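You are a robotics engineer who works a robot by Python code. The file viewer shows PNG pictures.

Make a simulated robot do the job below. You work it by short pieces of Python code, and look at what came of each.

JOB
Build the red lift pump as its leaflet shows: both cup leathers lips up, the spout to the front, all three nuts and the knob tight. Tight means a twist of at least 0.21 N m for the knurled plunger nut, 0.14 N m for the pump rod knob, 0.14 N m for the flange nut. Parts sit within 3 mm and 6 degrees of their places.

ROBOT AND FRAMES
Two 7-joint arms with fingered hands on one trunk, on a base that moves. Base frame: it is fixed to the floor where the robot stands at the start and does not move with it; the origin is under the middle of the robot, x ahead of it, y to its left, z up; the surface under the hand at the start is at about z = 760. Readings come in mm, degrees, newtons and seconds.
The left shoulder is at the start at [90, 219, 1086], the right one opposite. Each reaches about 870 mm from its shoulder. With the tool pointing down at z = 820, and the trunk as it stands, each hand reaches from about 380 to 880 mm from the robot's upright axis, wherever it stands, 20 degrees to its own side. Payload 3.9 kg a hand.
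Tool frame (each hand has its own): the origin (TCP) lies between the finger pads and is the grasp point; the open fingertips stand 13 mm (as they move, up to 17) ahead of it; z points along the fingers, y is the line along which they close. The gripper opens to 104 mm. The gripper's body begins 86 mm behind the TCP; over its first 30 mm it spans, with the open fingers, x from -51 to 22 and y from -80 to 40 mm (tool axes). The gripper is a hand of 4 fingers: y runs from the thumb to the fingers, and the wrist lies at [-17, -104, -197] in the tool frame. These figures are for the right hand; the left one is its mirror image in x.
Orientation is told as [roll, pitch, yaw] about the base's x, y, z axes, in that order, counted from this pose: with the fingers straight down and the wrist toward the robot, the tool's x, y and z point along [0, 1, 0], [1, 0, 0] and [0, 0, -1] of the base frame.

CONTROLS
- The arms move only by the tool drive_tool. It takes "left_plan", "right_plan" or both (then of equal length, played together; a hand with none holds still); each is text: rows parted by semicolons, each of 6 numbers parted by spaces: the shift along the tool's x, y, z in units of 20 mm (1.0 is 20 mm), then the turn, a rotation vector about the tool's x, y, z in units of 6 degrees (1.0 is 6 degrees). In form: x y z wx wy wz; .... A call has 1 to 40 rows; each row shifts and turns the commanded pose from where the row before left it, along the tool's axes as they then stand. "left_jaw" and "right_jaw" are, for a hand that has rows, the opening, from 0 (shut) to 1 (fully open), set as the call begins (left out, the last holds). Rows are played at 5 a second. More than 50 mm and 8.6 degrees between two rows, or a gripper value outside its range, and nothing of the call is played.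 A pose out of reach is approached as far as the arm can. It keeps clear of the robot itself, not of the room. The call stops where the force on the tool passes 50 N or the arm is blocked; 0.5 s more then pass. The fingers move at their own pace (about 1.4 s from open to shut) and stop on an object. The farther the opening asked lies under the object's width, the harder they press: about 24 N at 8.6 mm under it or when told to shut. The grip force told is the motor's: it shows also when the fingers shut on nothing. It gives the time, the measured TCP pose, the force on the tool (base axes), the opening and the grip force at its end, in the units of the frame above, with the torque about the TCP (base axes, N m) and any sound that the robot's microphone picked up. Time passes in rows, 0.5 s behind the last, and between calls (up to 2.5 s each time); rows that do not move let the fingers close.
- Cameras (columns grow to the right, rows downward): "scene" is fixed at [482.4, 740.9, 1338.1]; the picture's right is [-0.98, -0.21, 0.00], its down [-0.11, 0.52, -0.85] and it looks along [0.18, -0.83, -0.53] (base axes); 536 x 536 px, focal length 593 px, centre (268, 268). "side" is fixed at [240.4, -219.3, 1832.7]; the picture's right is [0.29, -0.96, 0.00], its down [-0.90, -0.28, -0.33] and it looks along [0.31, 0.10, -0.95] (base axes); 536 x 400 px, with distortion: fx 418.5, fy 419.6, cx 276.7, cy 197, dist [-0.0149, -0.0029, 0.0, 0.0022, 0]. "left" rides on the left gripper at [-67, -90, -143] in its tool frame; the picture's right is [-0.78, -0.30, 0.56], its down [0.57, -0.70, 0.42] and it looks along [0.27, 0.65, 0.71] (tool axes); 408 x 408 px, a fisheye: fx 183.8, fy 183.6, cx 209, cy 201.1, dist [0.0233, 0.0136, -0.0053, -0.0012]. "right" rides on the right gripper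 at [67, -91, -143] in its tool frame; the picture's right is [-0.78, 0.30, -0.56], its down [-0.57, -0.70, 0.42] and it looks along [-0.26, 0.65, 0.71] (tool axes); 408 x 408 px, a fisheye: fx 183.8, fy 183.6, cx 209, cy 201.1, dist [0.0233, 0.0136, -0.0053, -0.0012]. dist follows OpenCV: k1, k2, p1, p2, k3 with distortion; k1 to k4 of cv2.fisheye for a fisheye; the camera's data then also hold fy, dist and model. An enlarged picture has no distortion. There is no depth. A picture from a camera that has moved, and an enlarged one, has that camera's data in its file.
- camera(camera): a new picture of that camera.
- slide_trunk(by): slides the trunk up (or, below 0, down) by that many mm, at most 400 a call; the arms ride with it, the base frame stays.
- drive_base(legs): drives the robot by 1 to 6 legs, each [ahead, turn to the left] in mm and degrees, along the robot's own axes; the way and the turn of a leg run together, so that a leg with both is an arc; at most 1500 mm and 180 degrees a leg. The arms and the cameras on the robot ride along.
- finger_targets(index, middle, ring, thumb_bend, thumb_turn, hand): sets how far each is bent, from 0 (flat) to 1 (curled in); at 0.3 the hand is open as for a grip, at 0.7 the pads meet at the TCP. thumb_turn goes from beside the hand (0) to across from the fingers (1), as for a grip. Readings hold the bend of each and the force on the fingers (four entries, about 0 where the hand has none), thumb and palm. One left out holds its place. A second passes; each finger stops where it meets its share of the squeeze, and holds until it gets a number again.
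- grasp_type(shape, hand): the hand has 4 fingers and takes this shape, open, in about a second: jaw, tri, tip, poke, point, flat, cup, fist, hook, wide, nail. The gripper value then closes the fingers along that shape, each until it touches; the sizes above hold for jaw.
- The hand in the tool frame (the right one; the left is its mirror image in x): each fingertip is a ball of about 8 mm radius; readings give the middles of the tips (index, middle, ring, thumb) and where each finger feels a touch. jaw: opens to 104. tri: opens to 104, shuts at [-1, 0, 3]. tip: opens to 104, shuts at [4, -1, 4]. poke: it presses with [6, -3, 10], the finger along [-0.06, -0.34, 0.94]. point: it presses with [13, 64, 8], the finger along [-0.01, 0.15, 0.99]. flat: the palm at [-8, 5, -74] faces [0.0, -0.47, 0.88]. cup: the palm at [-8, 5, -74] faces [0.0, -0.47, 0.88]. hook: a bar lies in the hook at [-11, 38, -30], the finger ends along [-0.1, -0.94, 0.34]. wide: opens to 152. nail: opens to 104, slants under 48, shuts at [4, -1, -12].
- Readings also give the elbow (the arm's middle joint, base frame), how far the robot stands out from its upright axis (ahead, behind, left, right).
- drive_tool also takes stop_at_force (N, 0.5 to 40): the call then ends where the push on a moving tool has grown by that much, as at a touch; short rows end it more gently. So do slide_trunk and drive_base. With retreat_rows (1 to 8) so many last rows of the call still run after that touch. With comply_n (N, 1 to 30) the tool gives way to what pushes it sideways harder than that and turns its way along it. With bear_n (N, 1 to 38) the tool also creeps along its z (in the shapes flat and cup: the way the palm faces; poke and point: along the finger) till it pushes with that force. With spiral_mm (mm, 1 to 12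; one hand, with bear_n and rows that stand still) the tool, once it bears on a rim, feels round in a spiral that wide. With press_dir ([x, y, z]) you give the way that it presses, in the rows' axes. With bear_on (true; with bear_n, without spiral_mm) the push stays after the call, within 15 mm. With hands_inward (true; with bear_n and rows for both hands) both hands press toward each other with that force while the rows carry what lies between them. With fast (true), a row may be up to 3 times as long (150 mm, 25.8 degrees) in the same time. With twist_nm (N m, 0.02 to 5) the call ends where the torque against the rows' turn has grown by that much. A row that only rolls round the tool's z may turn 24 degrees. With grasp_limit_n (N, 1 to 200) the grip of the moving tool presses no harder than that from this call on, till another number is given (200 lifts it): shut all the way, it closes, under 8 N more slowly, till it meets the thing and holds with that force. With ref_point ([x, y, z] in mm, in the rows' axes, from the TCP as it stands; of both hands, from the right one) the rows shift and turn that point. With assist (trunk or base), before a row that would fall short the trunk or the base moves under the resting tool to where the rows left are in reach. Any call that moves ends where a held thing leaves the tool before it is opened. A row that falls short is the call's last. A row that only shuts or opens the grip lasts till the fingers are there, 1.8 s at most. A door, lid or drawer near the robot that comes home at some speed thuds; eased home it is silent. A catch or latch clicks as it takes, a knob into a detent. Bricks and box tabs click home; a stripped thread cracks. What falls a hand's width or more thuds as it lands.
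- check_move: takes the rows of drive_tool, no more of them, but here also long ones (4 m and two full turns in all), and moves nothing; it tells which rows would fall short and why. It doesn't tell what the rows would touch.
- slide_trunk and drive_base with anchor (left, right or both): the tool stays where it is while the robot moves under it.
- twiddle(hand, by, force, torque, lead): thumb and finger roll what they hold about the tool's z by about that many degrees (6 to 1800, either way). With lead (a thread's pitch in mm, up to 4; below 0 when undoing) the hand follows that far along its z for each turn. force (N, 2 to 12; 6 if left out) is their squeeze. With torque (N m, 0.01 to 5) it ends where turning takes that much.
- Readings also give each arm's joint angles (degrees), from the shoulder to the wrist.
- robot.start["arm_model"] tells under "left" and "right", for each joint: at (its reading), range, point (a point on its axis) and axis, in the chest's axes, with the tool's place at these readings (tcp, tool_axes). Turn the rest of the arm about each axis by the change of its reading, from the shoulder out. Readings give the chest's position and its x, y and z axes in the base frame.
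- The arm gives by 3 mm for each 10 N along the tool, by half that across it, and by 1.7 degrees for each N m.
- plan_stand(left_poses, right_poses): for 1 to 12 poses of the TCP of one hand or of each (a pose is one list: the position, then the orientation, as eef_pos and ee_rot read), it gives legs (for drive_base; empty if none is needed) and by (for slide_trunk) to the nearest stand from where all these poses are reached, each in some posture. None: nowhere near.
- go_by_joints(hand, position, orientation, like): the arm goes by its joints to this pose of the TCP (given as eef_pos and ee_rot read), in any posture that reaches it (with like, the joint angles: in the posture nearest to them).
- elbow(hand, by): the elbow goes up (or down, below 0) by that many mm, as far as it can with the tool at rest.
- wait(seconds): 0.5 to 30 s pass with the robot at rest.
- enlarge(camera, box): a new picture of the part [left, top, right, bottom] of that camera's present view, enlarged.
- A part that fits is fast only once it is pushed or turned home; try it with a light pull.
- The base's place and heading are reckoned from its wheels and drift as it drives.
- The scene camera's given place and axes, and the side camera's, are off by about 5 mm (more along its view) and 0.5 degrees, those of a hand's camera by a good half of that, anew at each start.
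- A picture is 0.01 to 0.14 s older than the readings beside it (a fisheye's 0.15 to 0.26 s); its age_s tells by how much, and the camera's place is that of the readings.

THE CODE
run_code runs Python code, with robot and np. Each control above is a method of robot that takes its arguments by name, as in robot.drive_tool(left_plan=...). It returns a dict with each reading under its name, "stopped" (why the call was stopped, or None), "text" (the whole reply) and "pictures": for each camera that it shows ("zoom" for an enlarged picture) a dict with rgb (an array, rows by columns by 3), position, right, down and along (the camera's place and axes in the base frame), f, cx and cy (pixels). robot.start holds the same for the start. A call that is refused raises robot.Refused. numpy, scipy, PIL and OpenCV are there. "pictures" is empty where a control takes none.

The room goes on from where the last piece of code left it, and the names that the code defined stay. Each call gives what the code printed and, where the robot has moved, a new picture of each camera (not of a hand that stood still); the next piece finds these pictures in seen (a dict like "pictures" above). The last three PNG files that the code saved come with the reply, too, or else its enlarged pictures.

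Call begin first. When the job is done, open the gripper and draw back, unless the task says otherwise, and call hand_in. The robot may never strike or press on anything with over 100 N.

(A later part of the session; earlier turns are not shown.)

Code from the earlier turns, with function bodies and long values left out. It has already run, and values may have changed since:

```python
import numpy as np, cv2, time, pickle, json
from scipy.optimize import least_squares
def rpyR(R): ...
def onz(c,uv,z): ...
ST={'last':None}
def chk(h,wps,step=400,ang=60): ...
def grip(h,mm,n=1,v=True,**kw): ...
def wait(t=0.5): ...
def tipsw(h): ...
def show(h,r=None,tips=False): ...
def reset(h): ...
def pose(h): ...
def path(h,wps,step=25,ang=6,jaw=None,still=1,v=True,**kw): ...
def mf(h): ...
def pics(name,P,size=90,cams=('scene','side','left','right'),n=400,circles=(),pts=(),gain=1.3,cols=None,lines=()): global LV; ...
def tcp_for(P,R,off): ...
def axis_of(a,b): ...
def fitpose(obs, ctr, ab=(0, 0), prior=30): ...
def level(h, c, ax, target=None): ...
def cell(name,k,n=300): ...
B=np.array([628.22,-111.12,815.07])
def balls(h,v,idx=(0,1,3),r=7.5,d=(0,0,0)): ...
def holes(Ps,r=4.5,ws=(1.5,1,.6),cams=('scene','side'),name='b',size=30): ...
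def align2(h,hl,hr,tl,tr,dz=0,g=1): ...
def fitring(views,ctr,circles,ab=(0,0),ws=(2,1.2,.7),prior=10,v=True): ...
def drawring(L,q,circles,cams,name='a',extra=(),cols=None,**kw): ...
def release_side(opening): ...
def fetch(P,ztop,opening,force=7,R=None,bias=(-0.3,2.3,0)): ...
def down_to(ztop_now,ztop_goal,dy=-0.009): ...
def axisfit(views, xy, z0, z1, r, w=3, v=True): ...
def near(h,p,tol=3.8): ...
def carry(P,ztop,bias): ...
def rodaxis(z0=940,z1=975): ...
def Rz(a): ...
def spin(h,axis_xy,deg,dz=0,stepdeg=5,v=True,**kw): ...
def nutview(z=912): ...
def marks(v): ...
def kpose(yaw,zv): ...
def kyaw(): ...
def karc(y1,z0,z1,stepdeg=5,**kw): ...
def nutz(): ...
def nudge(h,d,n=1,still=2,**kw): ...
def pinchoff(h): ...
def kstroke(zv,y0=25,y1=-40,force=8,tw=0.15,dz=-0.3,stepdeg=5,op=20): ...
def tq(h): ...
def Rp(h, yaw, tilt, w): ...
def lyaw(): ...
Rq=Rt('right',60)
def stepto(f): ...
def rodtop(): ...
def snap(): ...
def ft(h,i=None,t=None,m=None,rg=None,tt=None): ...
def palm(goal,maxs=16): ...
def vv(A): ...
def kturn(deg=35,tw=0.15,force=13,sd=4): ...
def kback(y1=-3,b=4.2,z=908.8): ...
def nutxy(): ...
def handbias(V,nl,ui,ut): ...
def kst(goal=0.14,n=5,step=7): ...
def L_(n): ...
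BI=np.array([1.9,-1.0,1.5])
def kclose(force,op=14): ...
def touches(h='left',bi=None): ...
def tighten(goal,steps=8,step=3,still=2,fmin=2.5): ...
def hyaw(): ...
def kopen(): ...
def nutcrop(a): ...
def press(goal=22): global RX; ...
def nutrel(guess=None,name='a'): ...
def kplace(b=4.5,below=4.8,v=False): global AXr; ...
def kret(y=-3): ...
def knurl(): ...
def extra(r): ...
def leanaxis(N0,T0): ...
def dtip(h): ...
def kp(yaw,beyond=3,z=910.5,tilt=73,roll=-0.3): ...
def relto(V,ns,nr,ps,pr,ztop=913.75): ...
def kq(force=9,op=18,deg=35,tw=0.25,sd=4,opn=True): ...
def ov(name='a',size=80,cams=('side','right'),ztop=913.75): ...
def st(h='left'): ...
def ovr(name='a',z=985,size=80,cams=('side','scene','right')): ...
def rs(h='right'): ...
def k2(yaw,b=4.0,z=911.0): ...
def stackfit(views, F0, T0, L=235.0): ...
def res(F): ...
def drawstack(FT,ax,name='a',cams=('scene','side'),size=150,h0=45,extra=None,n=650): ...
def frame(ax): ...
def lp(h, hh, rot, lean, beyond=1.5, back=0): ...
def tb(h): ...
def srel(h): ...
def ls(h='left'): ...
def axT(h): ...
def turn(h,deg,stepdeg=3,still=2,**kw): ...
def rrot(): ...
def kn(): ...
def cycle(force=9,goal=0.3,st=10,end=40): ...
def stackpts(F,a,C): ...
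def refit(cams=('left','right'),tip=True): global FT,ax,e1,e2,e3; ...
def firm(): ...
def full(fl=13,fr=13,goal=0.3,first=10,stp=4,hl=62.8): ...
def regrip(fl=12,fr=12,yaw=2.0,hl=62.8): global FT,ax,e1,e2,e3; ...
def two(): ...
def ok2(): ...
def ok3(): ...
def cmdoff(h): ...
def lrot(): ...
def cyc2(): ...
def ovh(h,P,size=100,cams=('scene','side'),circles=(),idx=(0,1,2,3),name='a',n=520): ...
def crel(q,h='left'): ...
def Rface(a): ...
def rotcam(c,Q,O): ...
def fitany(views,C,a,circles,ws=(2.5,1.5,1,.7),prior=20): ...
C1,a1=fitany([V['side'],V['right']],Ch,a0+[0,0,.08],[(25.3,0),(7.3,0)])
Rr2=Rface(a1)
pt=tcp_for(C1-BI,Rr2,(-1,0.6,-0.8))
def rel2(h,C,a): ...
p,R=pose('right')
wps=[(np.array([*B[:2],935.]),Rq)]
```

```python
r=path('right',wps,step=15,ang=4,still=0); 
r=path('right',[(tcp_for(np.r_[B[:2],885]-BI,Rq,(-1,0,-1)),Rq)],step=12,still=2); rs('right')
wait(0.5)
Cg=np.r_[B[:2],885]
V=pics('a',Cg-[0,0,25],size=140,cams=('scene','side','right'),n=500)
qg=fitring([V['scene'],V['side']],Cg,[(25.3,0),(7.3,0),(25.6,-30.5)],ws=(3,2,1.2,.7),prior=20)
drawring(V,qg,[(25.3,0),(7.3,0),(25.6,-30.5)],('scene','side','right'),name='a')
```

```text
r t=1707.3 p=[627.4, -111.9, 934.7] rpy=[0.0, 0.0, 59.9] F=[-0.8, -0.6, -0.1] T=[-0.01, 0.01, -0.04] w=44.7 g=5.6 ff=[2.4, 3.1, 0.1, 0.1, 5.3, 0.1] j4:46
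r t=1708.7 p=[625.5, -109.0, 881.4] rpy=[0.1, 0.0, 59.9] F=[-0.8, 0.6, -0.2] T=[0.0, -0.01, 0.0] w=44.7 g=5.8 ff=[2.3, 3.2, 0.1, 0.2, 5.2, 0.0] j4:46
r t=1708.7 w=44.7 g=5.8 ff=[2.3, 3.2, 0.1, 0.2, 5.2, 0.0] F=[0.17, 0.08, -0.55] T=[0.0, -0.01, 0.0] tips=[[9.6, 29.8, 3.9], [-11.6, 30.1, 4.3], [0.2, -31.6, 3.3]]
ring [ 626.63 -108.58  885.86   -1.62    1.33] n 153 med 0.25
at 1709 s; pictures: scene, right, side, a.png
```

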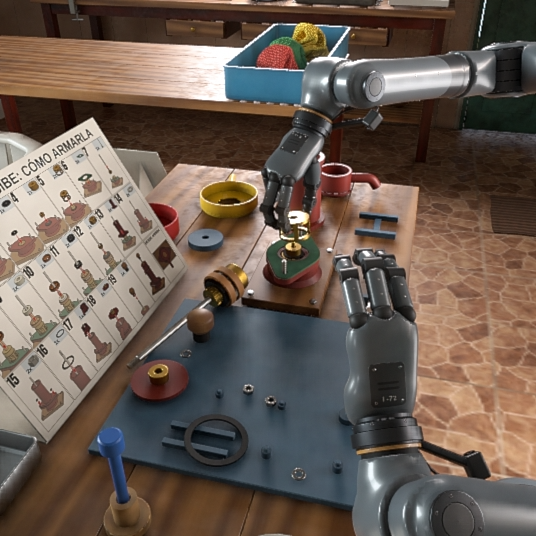

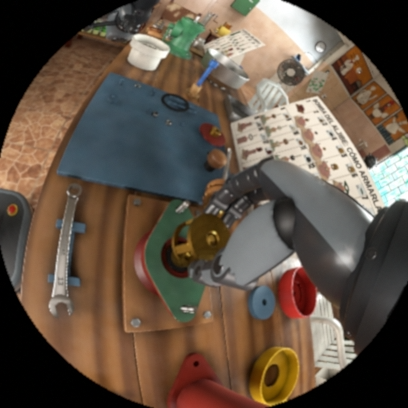

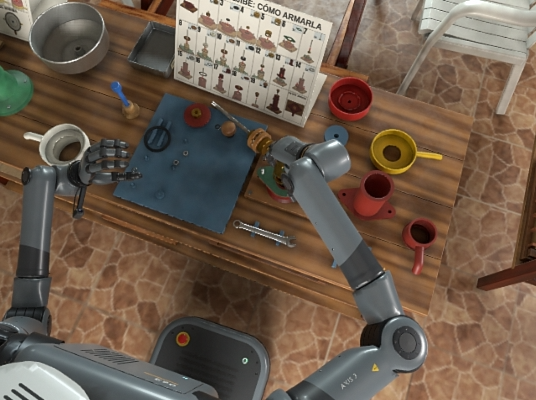

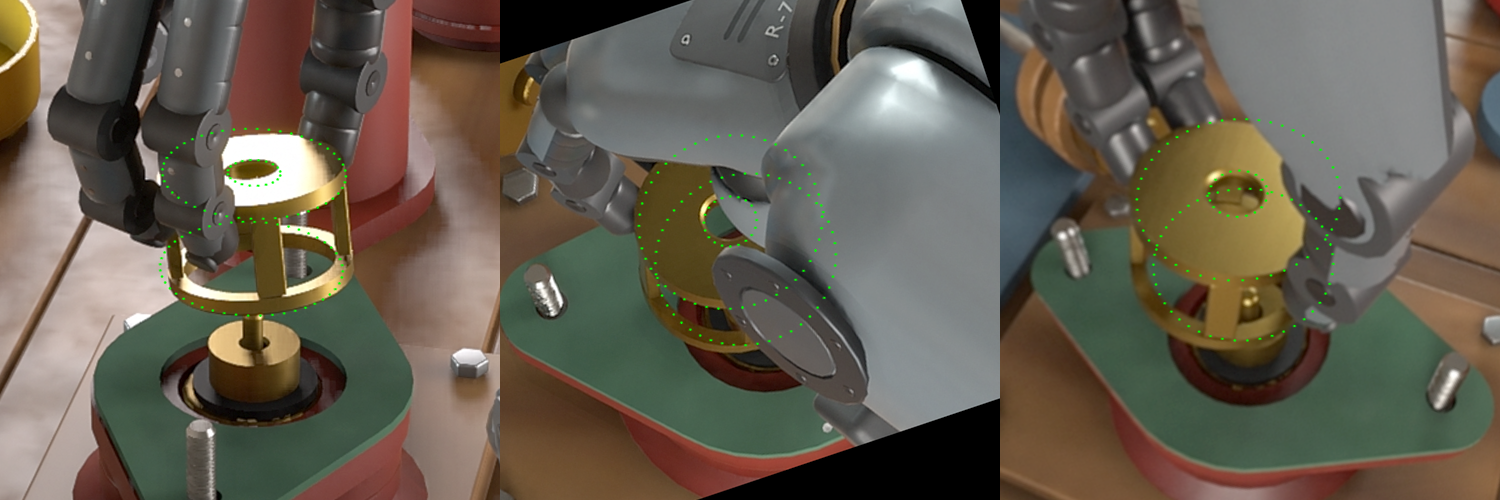

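```python
S,D,Rr_=V['vscene'],V['vside'],V['vright']
obs=[(S,(253,170),0,0)]+[(S,uv,25.4,0) for uv in [(345,168),(300,137),(240,131),(300,198),(245,207)]]+[(S,uv,25.6,-30.5) for uv in [(169,277),(205,307),(262,315),(325,298),(353,266)]]
obs+=[(D,uv,25.4,0) for uv in [(136,228),(150,185),(160,280),(205,303)]]+[(D,uv,25.6,-30.5) for uv in [(146,300),(180,340),(228,353)]]
qg=fitpose(obs,Cg,prior=60)
drawring(V,qg,[(25.3,0),(7.3,0),(25.6,-30.5)],('scene','side','right'),name='a')
```

```text
pose [ 626.54 -107.91  887.04    4.72   -3.9 ] rms 1.19
at 1709 s; pictures: a.png
```

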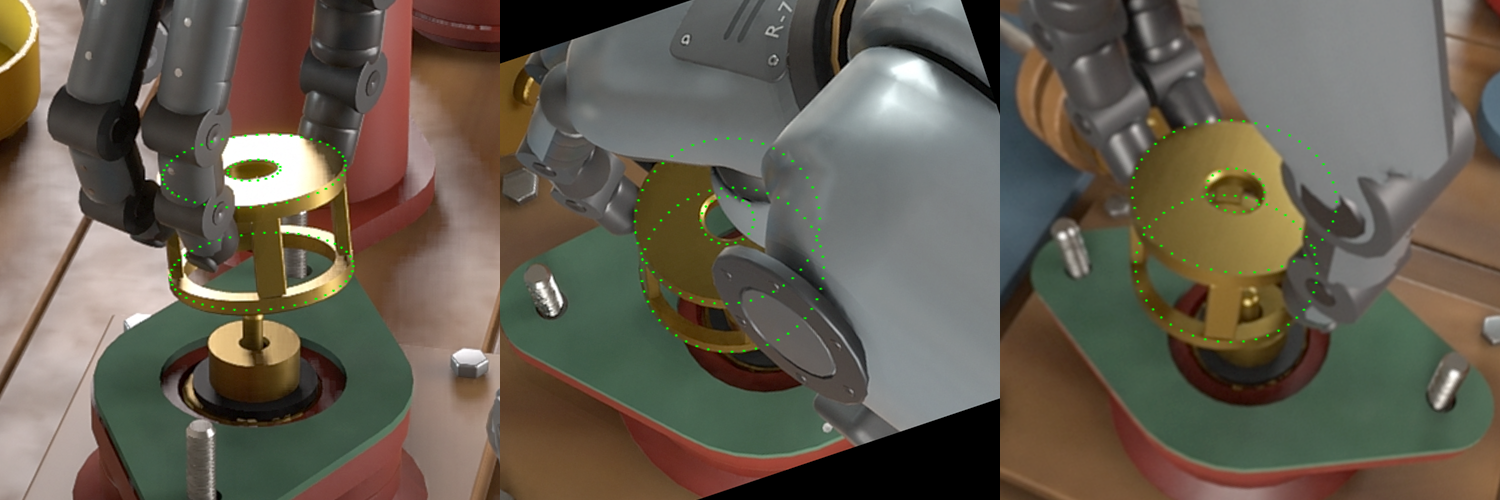

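```python
qg=fitring([V['scene'],V['side']],qg[:3],[(25.3,0),(7.3,0),(25.6,-32)],ab=qg[3:],ws=(1.2,.7),prior=10)
Rn,offg=level('right',qg[:3],axis_of(*qg[3:]))
path('right',[(tcp_for(np.r_[B[:2],885],Rn,offg),Rn)],step=5,ang=3,still=1,v=False)
r=path('right',[(tcp_for(np.r_[B[:2],860],Rn,offg),Rn)],step=5,still=2,stop_at_force=2)
Cg=np.r_[B[:2],860]
V=pics('a',Cg-[0,0,20],size=110,cams=('scene','side','right'),n=520)
qg=fitring([V['scene'],V['side']],Cg,[(25.3,0),(7.3,0),(25.6,-32.5)],ws=(2,1.2,.7),prior=10)
drawring(V,qg,[(25.3,0),(7.3,0),(25.6,-32.5)],('scene','side','right'),name='a',extra=[(B,31)])
```

```text
ring [ 627.44 -107.49  887.13    6.08   -3.45] n 184 med 0.23
r t=1711.9 p=[627.2, -112.9, 855.7] rpy=[-7.0, -0.1, 59.9] F=[0.1, 0.9, -0.2] T=[-0.01, 0.03, 0.0] w=44.7 g=6.0 ff=[2.3, 3.2, 0.0, 0.0, 5.2, 0.0] j4:42
ring [ 627.76 -112.2   859.36   -0.89    0.17] n 151 med 0.31
at 1712 s; pictures: scene, right, side, a.png
```

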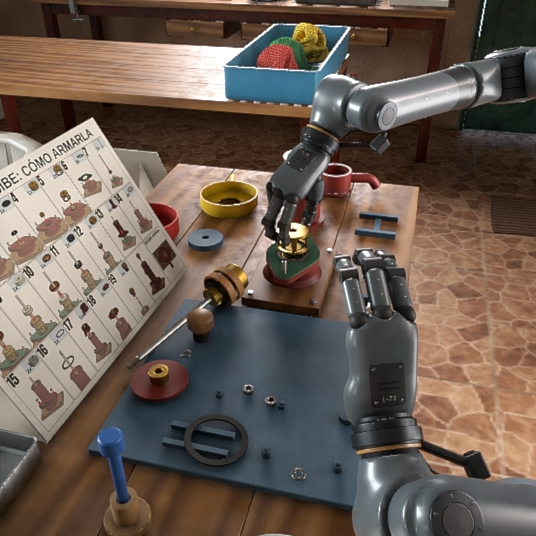

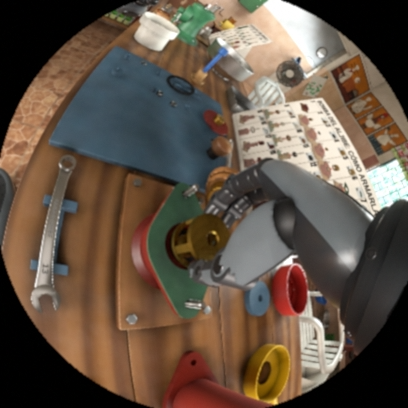

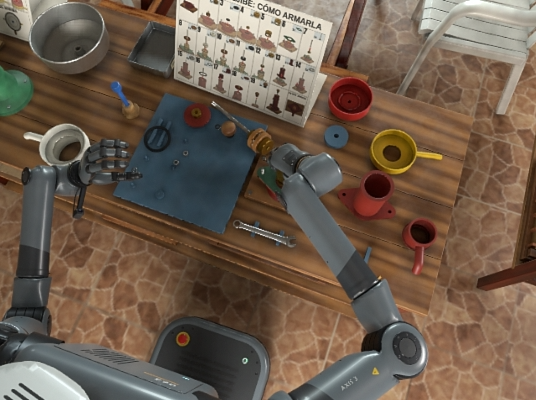

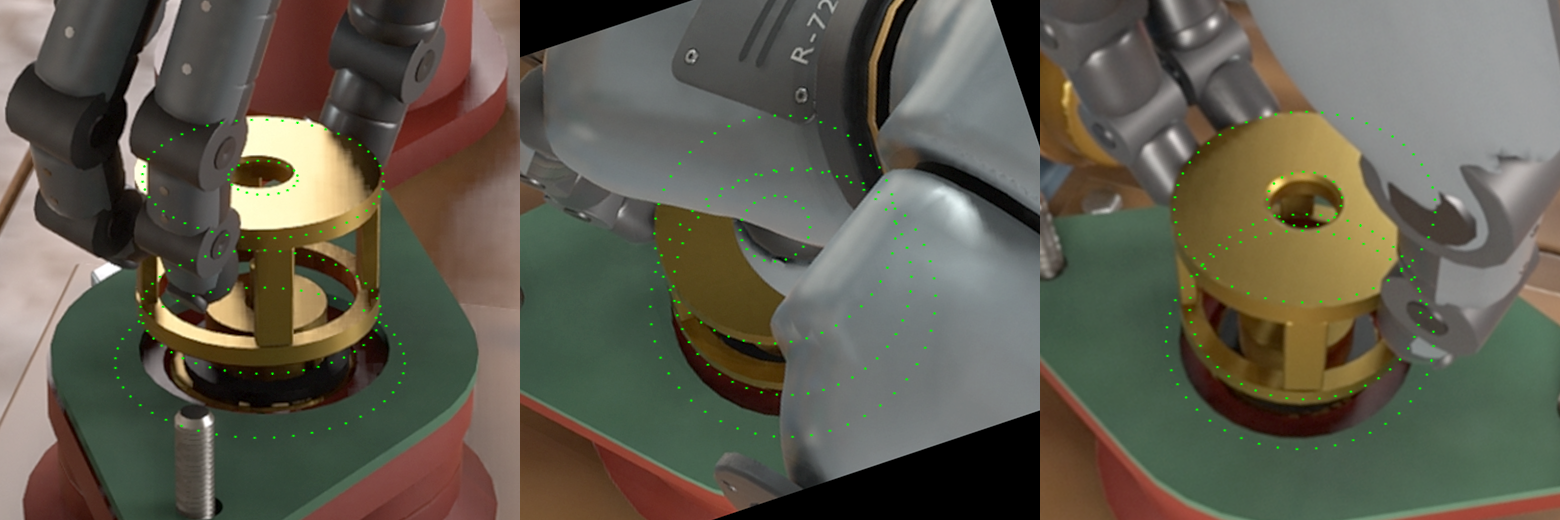

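```python
nudge('right',(0.3,0.9,0),still=1)
r=nudge('right',(0,0,-14),n=7,still=2,stop_at_force=2.0); rs('right'); show('right')
Cg=np.r_[B[:2],848]
V=pics('a',Cg-[0,0,20],size=110,cams=('scene','side','right'),n=520)
qg=fitring([V['scene'],V['side']],Cg,[(25.3,0),(7.3,0)],ws=(2,1.2,.7),prior=10)
drawring(V,qg,[(25.3,0),(7.3,0),(25.6,-30)],('scene','side','right'),name='a')
```

```text
r t=1714.5 w=44.4 g=6.0 ff=[1.4, 2.7, 0.1, 0.0, 5.3, 0.0] F=[-1.07, -0.44, 1.38] T=[0.0, 0.0, 0.02] tips=[[9.4, 28.4, 4.1], [-11.6, 30.1, 4.3], [1.0, -32.1, 2.9]]
r t=1714.5 p=[627.0, -113.0, 841.9] rpy=[-7.0, -0.1, 59.9] F=[-1.4, -0.1, 1.9] T=[0.0, 0.0, 0.02] w=44.4 g=6.0 ff=[1.4, 2.7, 0.1, 0.0, 5.3, 0.0] j4:43
ring [ 627.38 -111.62  848.29    1.17    0.75] n 88 med 0.26
at 1715 s; pictures: scene, right, left, side, a.png
```

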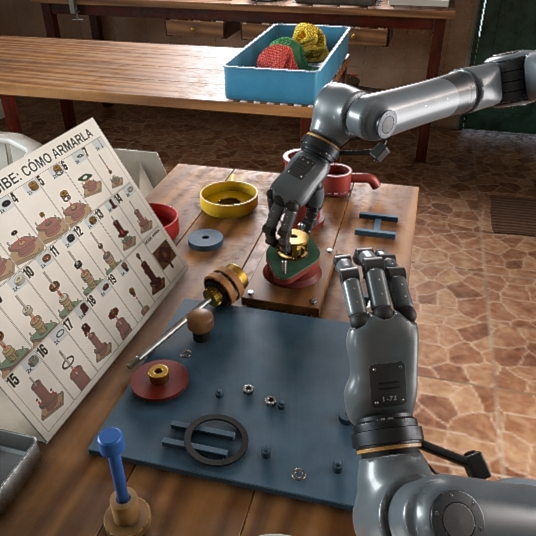

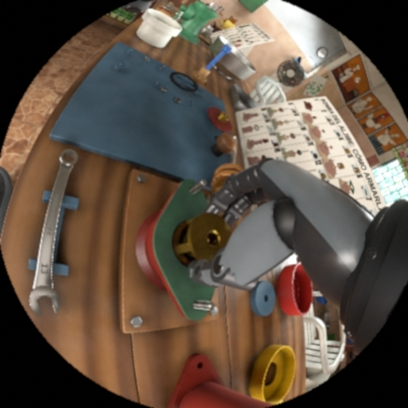

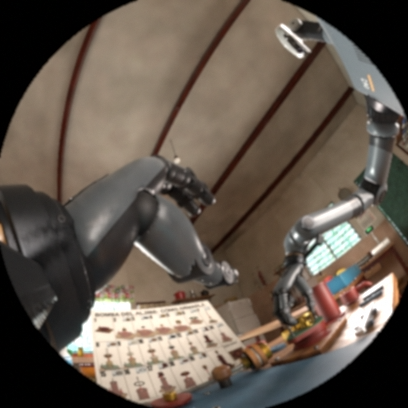

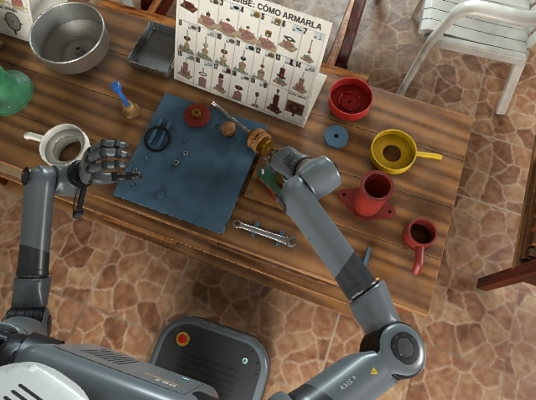

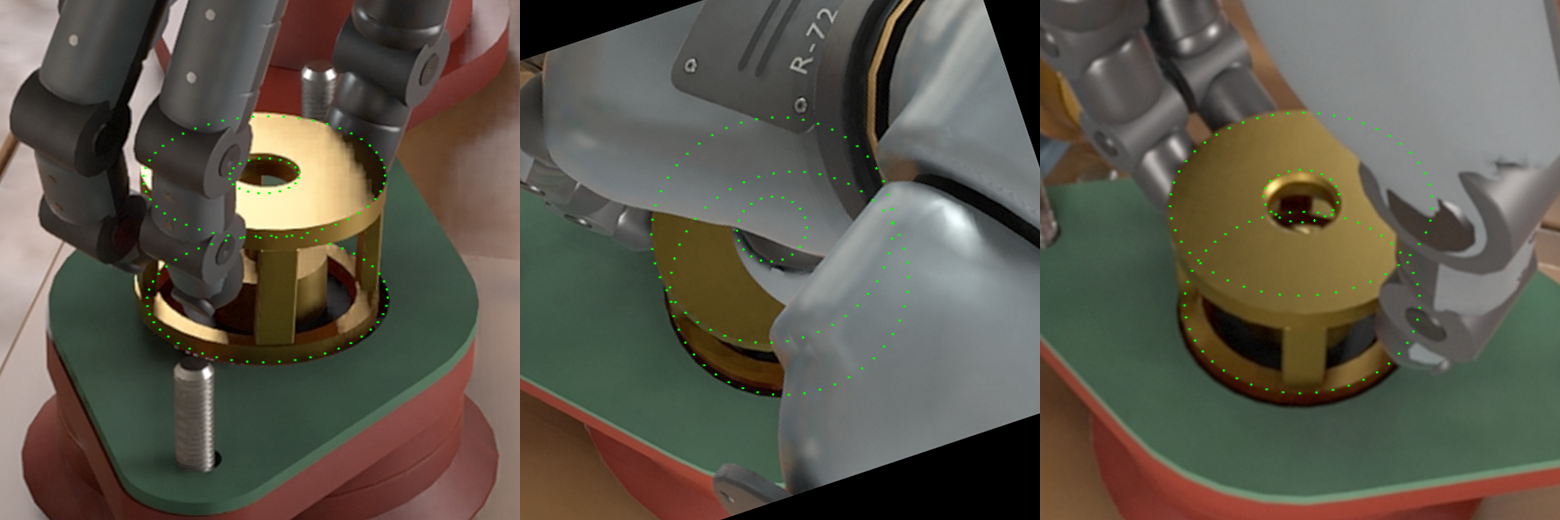

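```python
nudge('right',(0,0,3),still=1); nudge('right',(-1.8,0.3,0),still=1)
r=nudge('right',(0,0,-5),n=5,still=2,stop_at_force=2.0); rs('right'); show('right')
V=pics('a',Cg-[0,0,20],size=90,cams=('scene','side','right'),n=520)
qg=fitring([V['scene'],V['side']],Cg,[(25.3,0),(7.3,0)],ws=(2,1.2,.7),prior=10)
drawring(V,qg,[(25.3,0),(7.3,0)],('scene','side','right'),name='a')
```

```text
r t=1717.7 w=40.0 g=0.6 ff=[0.7, 1.0, 0.0, 0.0, 0.3, 0.0] F=[0.23, 0.79, 0.67] T=[0.01, -0.03, 0.02] tips=[[9.0, 27.7, 4.1], [-11.0, 28.1, 4.6], [-0.1, -30.8, 2.7]]
r t=1717.7 p=[626.2, -111.8, 839.2] rpy=[-7.0, -0.2, 59.9] F=[0.0, 1.3, 1.5] T=[0.01, -0.03, 0.02] w=40.0 g=0.6 ff=[0.7, 1.0, 0.0, 0.0, 0.3, 0.0] j4:43
ring [ 628.45 -110.07  848.44   -2.57   -0.04] n 104 med 0.24
at 1718 s; pictures: scene, right, side, a.png
```

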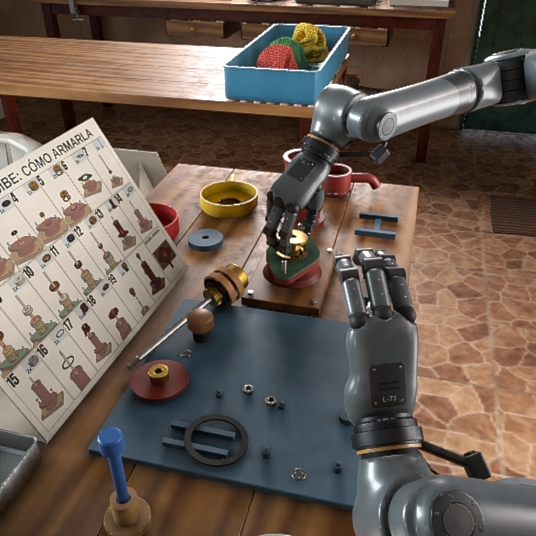

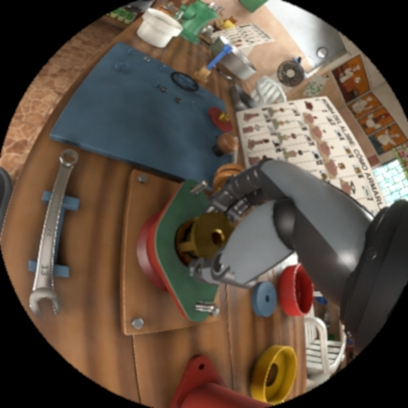

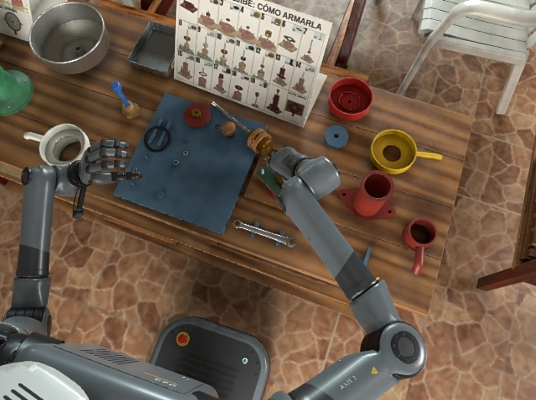

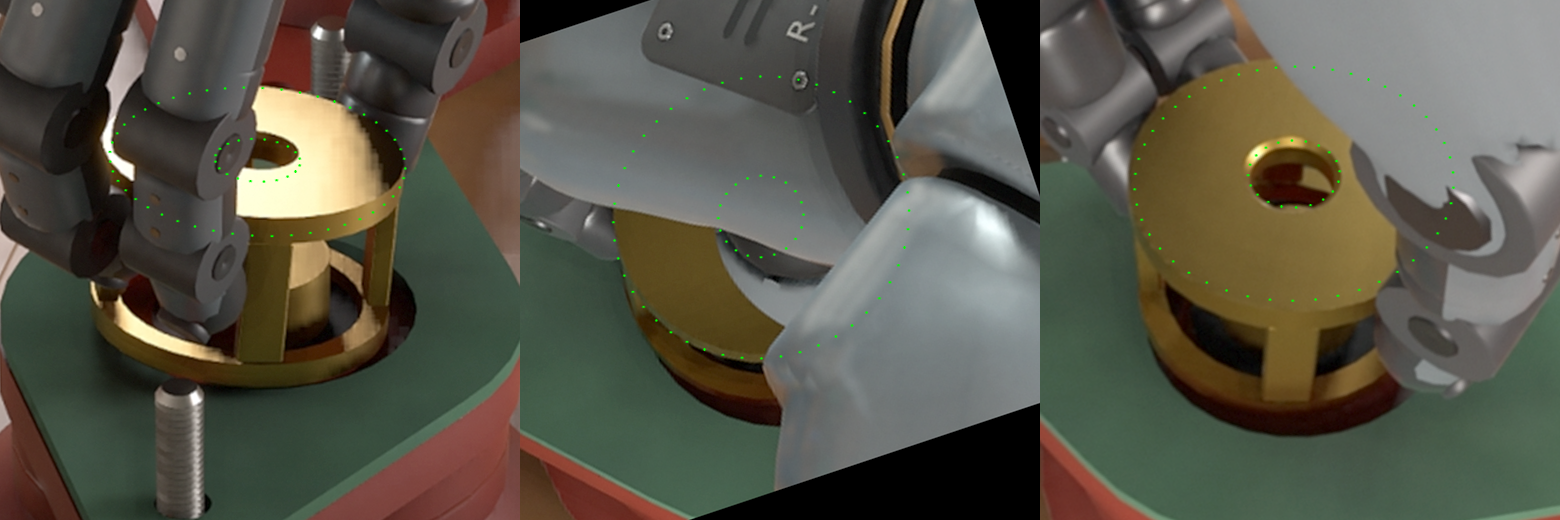

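```python
p,R=pose('right'); offt=np.array([-1,0,2.])
c=p+R@offt
path('right',[(tcp_for(c+[0,0,6],R,offt),R),(tcp_for(c+[0,0,17],Rq,offt),Rq)],step=4,ang=2,still=1,v=False)
grip('right',36,n=3,v=False,grasp_limit_n=5); rs('right'); show('right')
Cg=np.r_[B[:2],862]
V=pics('a',Cg-[0,0,20],size=100,cams=('scene','side','right'),n=520)
qg=fitring([V['scene'],V['side']],Cg,[(25.3,0),(7.3,0),(25.6,-32.5)],ws=(3,2,1.2,.7),prior=10)
drawring(V,qg,[(25.3,0),(7.3,0),(25.6,-32.5)],('scene','side','right'),name='a')
```

```text
r t=1720.2 w=37.9 g=4.7 ff=[2.6, 3.1, 0.1, 0.0, 5.2, 0.0] F=[0.2, 0.46, 0.01] T=[0.01, 0.0, -0.02] tips=[[9.8, 25.8, 3.8], [-11.4, 26.3, 4.4], [-0.3, -28.3, 3.6]]
r t=1720.2 p=[626.5, -113.3, 857.2] rpy=[-0.1, 0.3, 59.9] F=[0.1, 0.2, -0.2] T=[0.01, 0.0, -0.02] w=37.9 g=4.7 ff=[2.6, 3.1, 0.1, 0.0, 5.2, 0.0] j4:48
ring [ 628.03 -109.45  862.82   -0.09   -0.94] n 141 med 0.26
at 1720 s; pictures: scene, right, side, a.png
```

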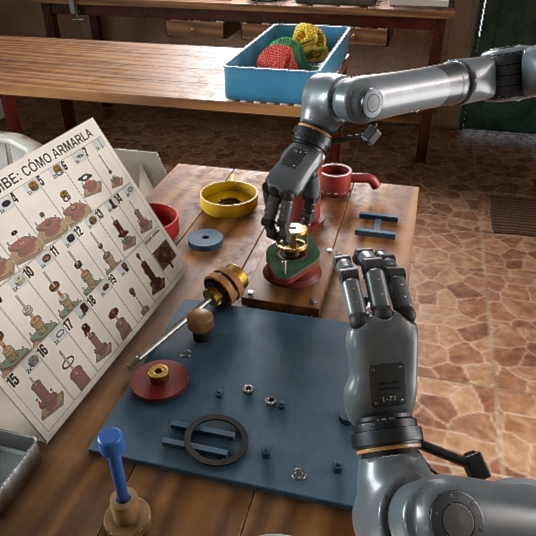

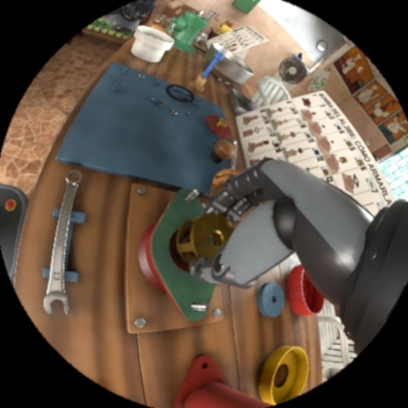

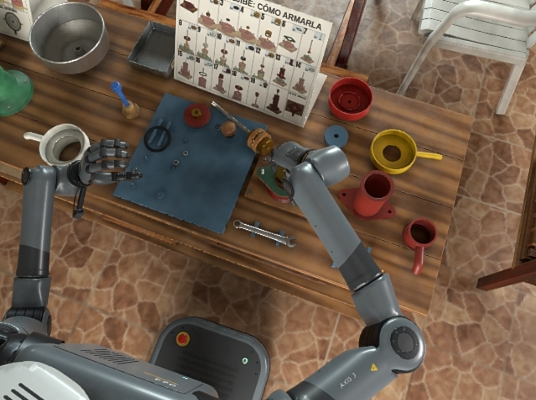

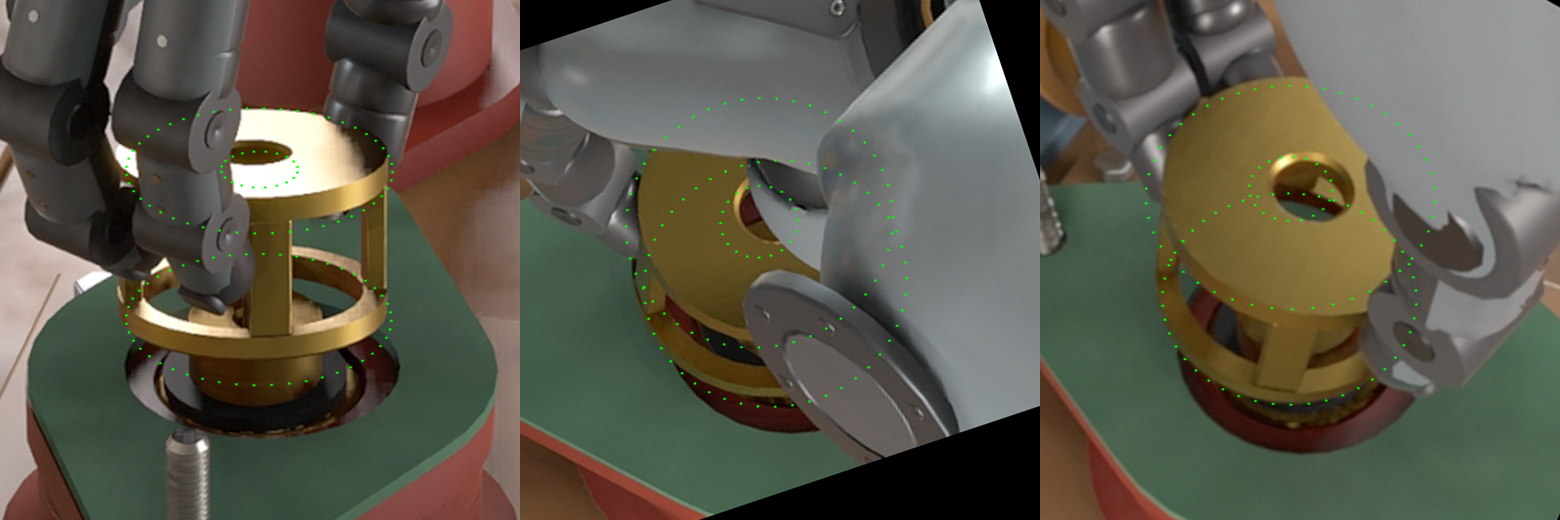

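```python
S,D,Rr_=V['vscene'],V['vside'],V['vright']
obs=[(S,(256,152),0,0)]+[(S,uv,25.4,0) for uv in [(386,152),(350,121),(290,110),(340,187),(270,198),(116,160)]]+[(S,uv,25.6,-32.5) for uv in [(120,305),(160,341),(245,359),(330,347),(385,310)]]
obs+=[(D,uv,25.4,0) for uv in [(118,215),(130,165),(145,285),(210,326)]]+[(D,uv,25.6,-32.5) for uv in [(114,285),(142,352),(210,396)]]+[(D,(215,208),7.3,0)]
qg=fitpose(obs,Cg,prior=60)
qg=fitring([V['scene'],V['side']],qg[:3],[(25.3,0),(7.3,0),(25.6,-32.5)],ab=qg[3:],ws=(1.0,.7),prior=10)
drawring(V,qg,[(25.3,0),(7.3,0),(25.6,-32.5)],('scene','side','right'),name='a')
```

```text
pose [ 629.6  -112.35  865.02    1.32   -9.07] rms 0.64
ring [ 629.79 -112.27  864.91    1.38   -9.09] n 174 med 0.18
at 1720 s; pictures: a.png
```

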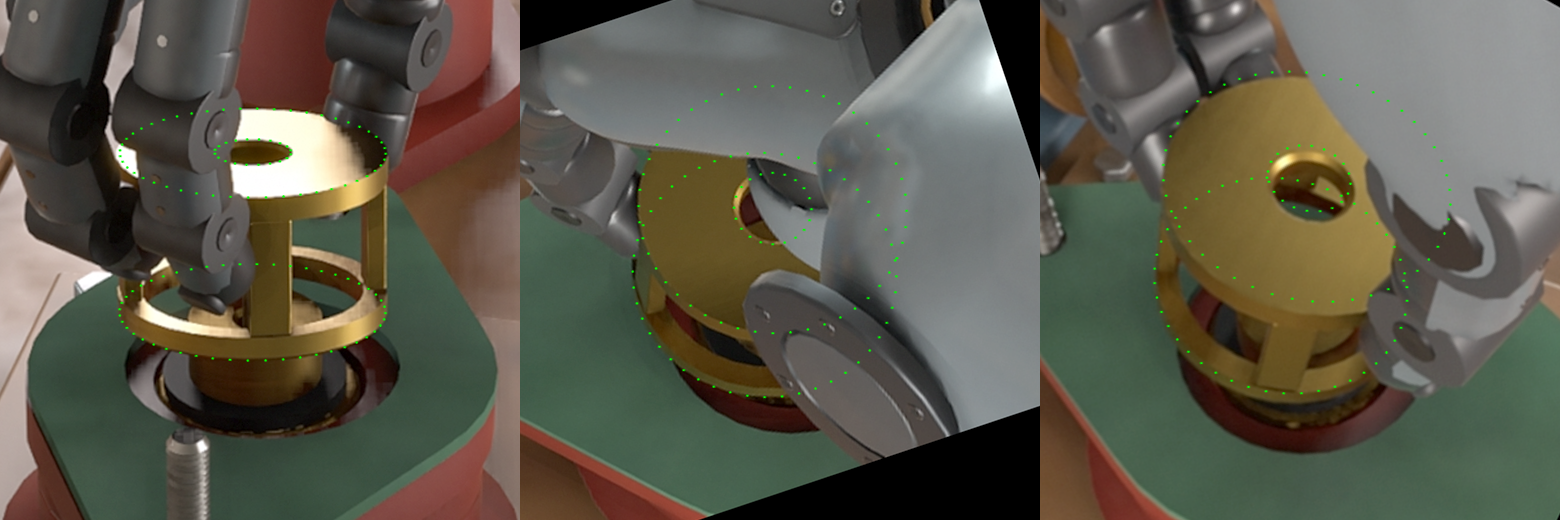

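```python
gh=[onz(S,uv,818.0) for uv in [(125,362),(150,405),(200,428),(265,436),(340,422),(385,395),(399,365),(380,335)]]
s=least_squares(lambda x:[np.linalg.norm(g[:2]-x[:2])-x[2] for g in gh],[*B[:2],27]); print(s.x,np.round(s.fun,1)); GH=s.x[:2]
Rn,offg=level('right',qg[:3],axis_of(*qg[3:]))
path('right',[(tcp_for(np.r_[GH,864],Rn,offg),Rn),(tcp_for(np.r_[GH,857],Rn,offg),Rn)],step=4,ang=2.5,still=2,v=False)
Cg=np.r_[GH,857]
V=pics('a',Cg-[0,0,20],size=100,cams=('scene','side','right'),n=520)
qg=fitring([V['scene'],V['side']],Cg,[(25.3,0),(7.3,0),(25.6,-32.5)],ws=(2,1.2,.7),prior=10)
drawring(V,qg,[(25.3,0),(7.3,0),(25.6,-32.5)],('scene','side','right'),name='a')
```

```text
[ 628.15 -112.11   26.35] [ 0.2 -0.1 -0.1  0.1 -0.2  0.1  0.5 -0.5]
ring [ 627.67 -111.    858.29    0.43   -0.18] n 145 med 0.17
at 1722 s; pictures: scene, right, side, a.png
```

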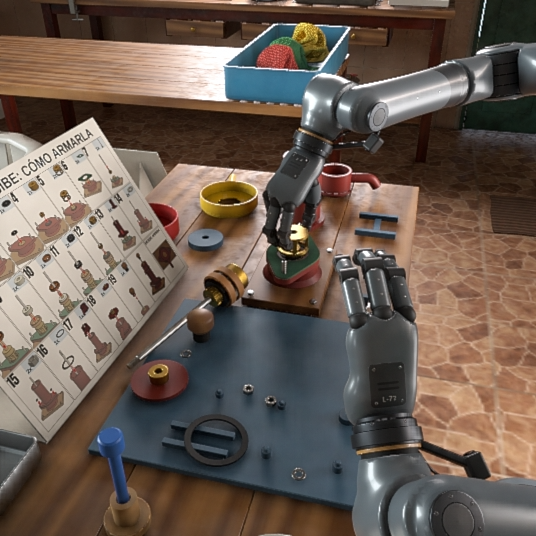

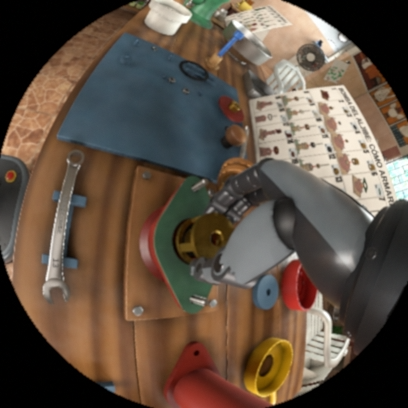

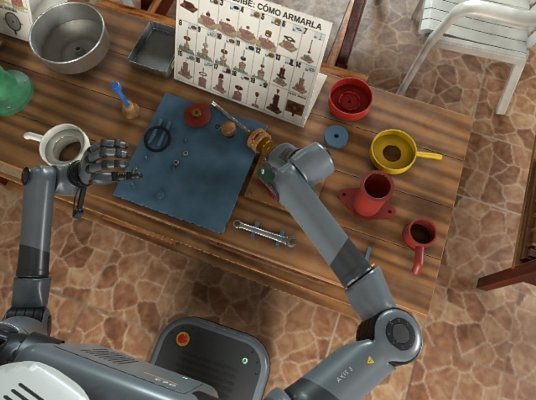

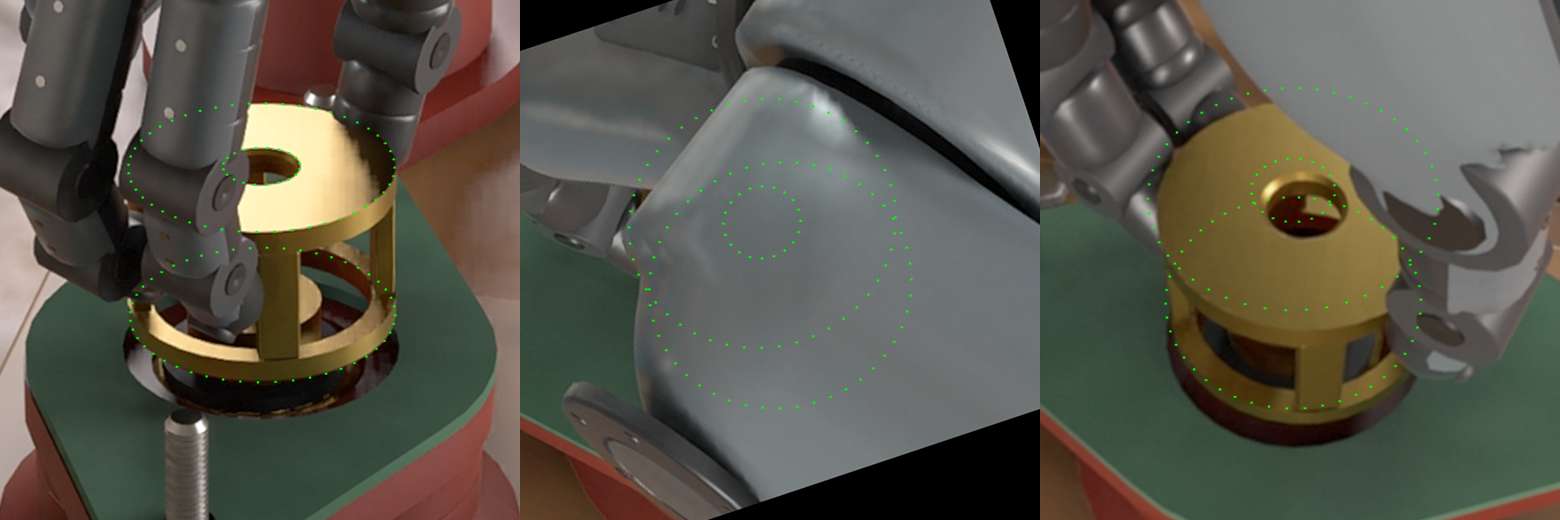

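```python
nudge('right',(0.25,0.2,0),still=1)
r=nudge('right',(0,0,-10.5),n=7,still=2,stop_at_force=1.8); rs('right'); show('right')
Cg=np.r_[GH,848]
V=pics('a',Cg-[0,0,20],size=90,cams=('scene','right'),n=600)
```

```text
r t=1724.7 w=38.4 g=4.9 ff=[2.6, 3.5, 0.0, 0.0, 5.4, 0.1] F=[-0.27, 0.62, 0.92] T=[-0.03, -0.05, 0.01] tips=[[9.8, 25.8, 3.8], [-11.4, 26.3, 4.4], [-0.3, -28.3, 3.6]]
r t=1724.7 p=[626.5, -114.1, 839.0] rpy=[-5.8, 7.5, 59.5] F=[-0.5, 0.1, 0.9] T=[-0.03, -0.05, 0.01] w=38.4 g=4.9 ff=[2.6, 3.5, 0.0, 0.0, 5.4, 0.1] j4:47
at 1725 s; pictures: scene, right, side, a.png
```

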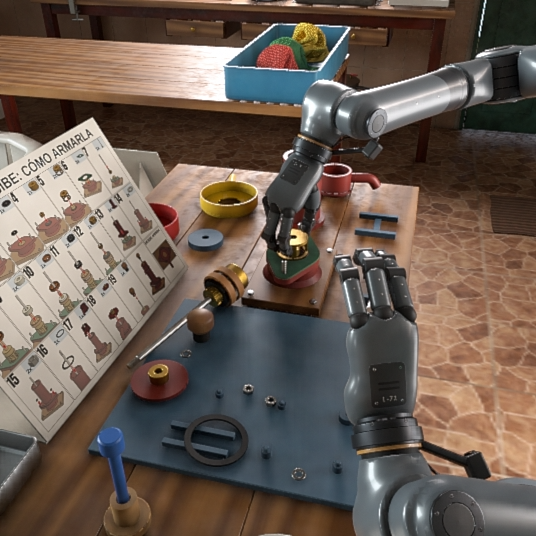

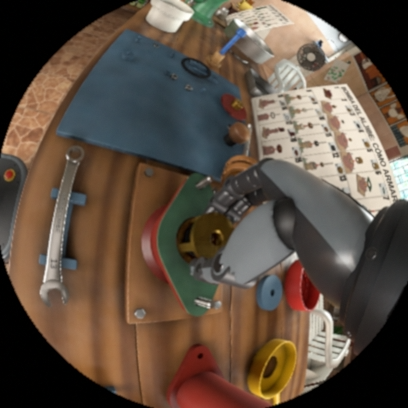

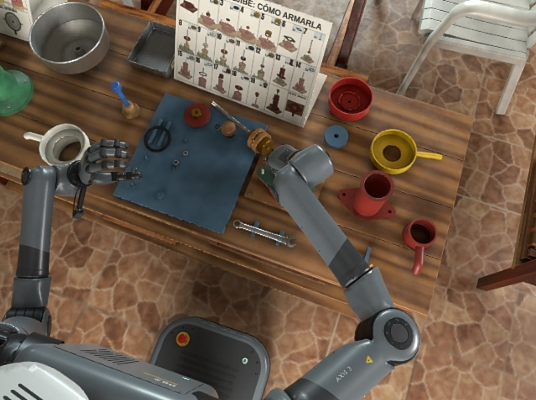

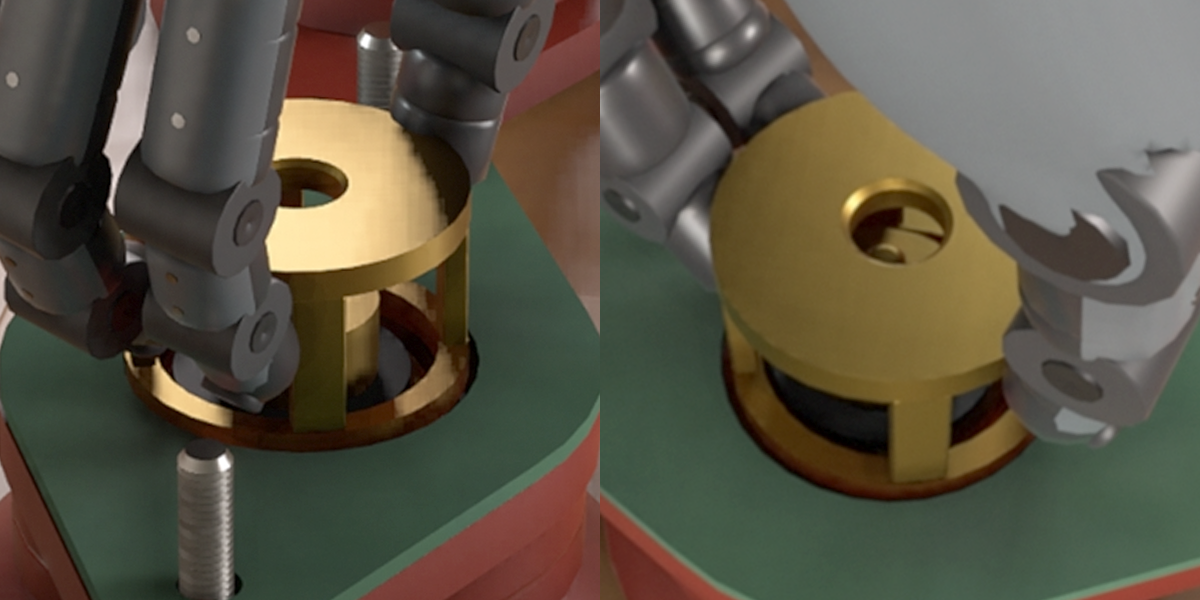

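```python
grip('right',66,n=4,v=False); rs('right'); nudge('right',(0,0,1),still=1); reset('right')
p,R=pose('right'); r=path('right',[(p+[0,0,40],R)],step=8,still=0,stop_at_force=3,v=False)
path('right',[(np.array([600,-260,980.]),Rq)],step=25,still=1)
V=pics('a',Cg-[0,0,20],size=100,cams=('scene','side'),n=600)
qg=fitring([V['scene'],V['side']],Cg,[(25.3,0),(7.3,0)],ws=(2,1.2,.7),prior=10)
drawring(V,qg,[(25.3,0),(7.3,0),(25.6,-32.5)],('scene','side'),name='a')
refit(cams=('scene','side'))
```

```text
r t=1726.7 w=66.6 g=0.1 ff=[0.0, 0.0, 0.0, 0.0, 0.0, 0.0] F=[0.11, 0.03, 0.02] T=[0.04, -0.01, 0.02] tips=[[9.9, 38.9, 3.8], [-10.9, 40.3, 4.0], [1.0, -41.9, 2.5]]
r t=1731.4 p=[599.0, -260.6, 980.4] rpy=[-0.1, 0.0, 60.3] F=[0.0, -0.2, 0.4] T=[0.03, -0.01, 0.0] w=66.7 g=0.0 ff=[0.0, 0.1, 0.0, 0.0, 0.0, 0.0] j4:44
ring [ 628.76 -111.96  848.19   -0.56    1.04] n 142 med 0.17
refit [-0.7  0.1  0.3] [704.4 -37.8 810.8] [ 0.46  0.87 -0.17]
at 1731 s; pictures: scene, right, left, side, a.png
```

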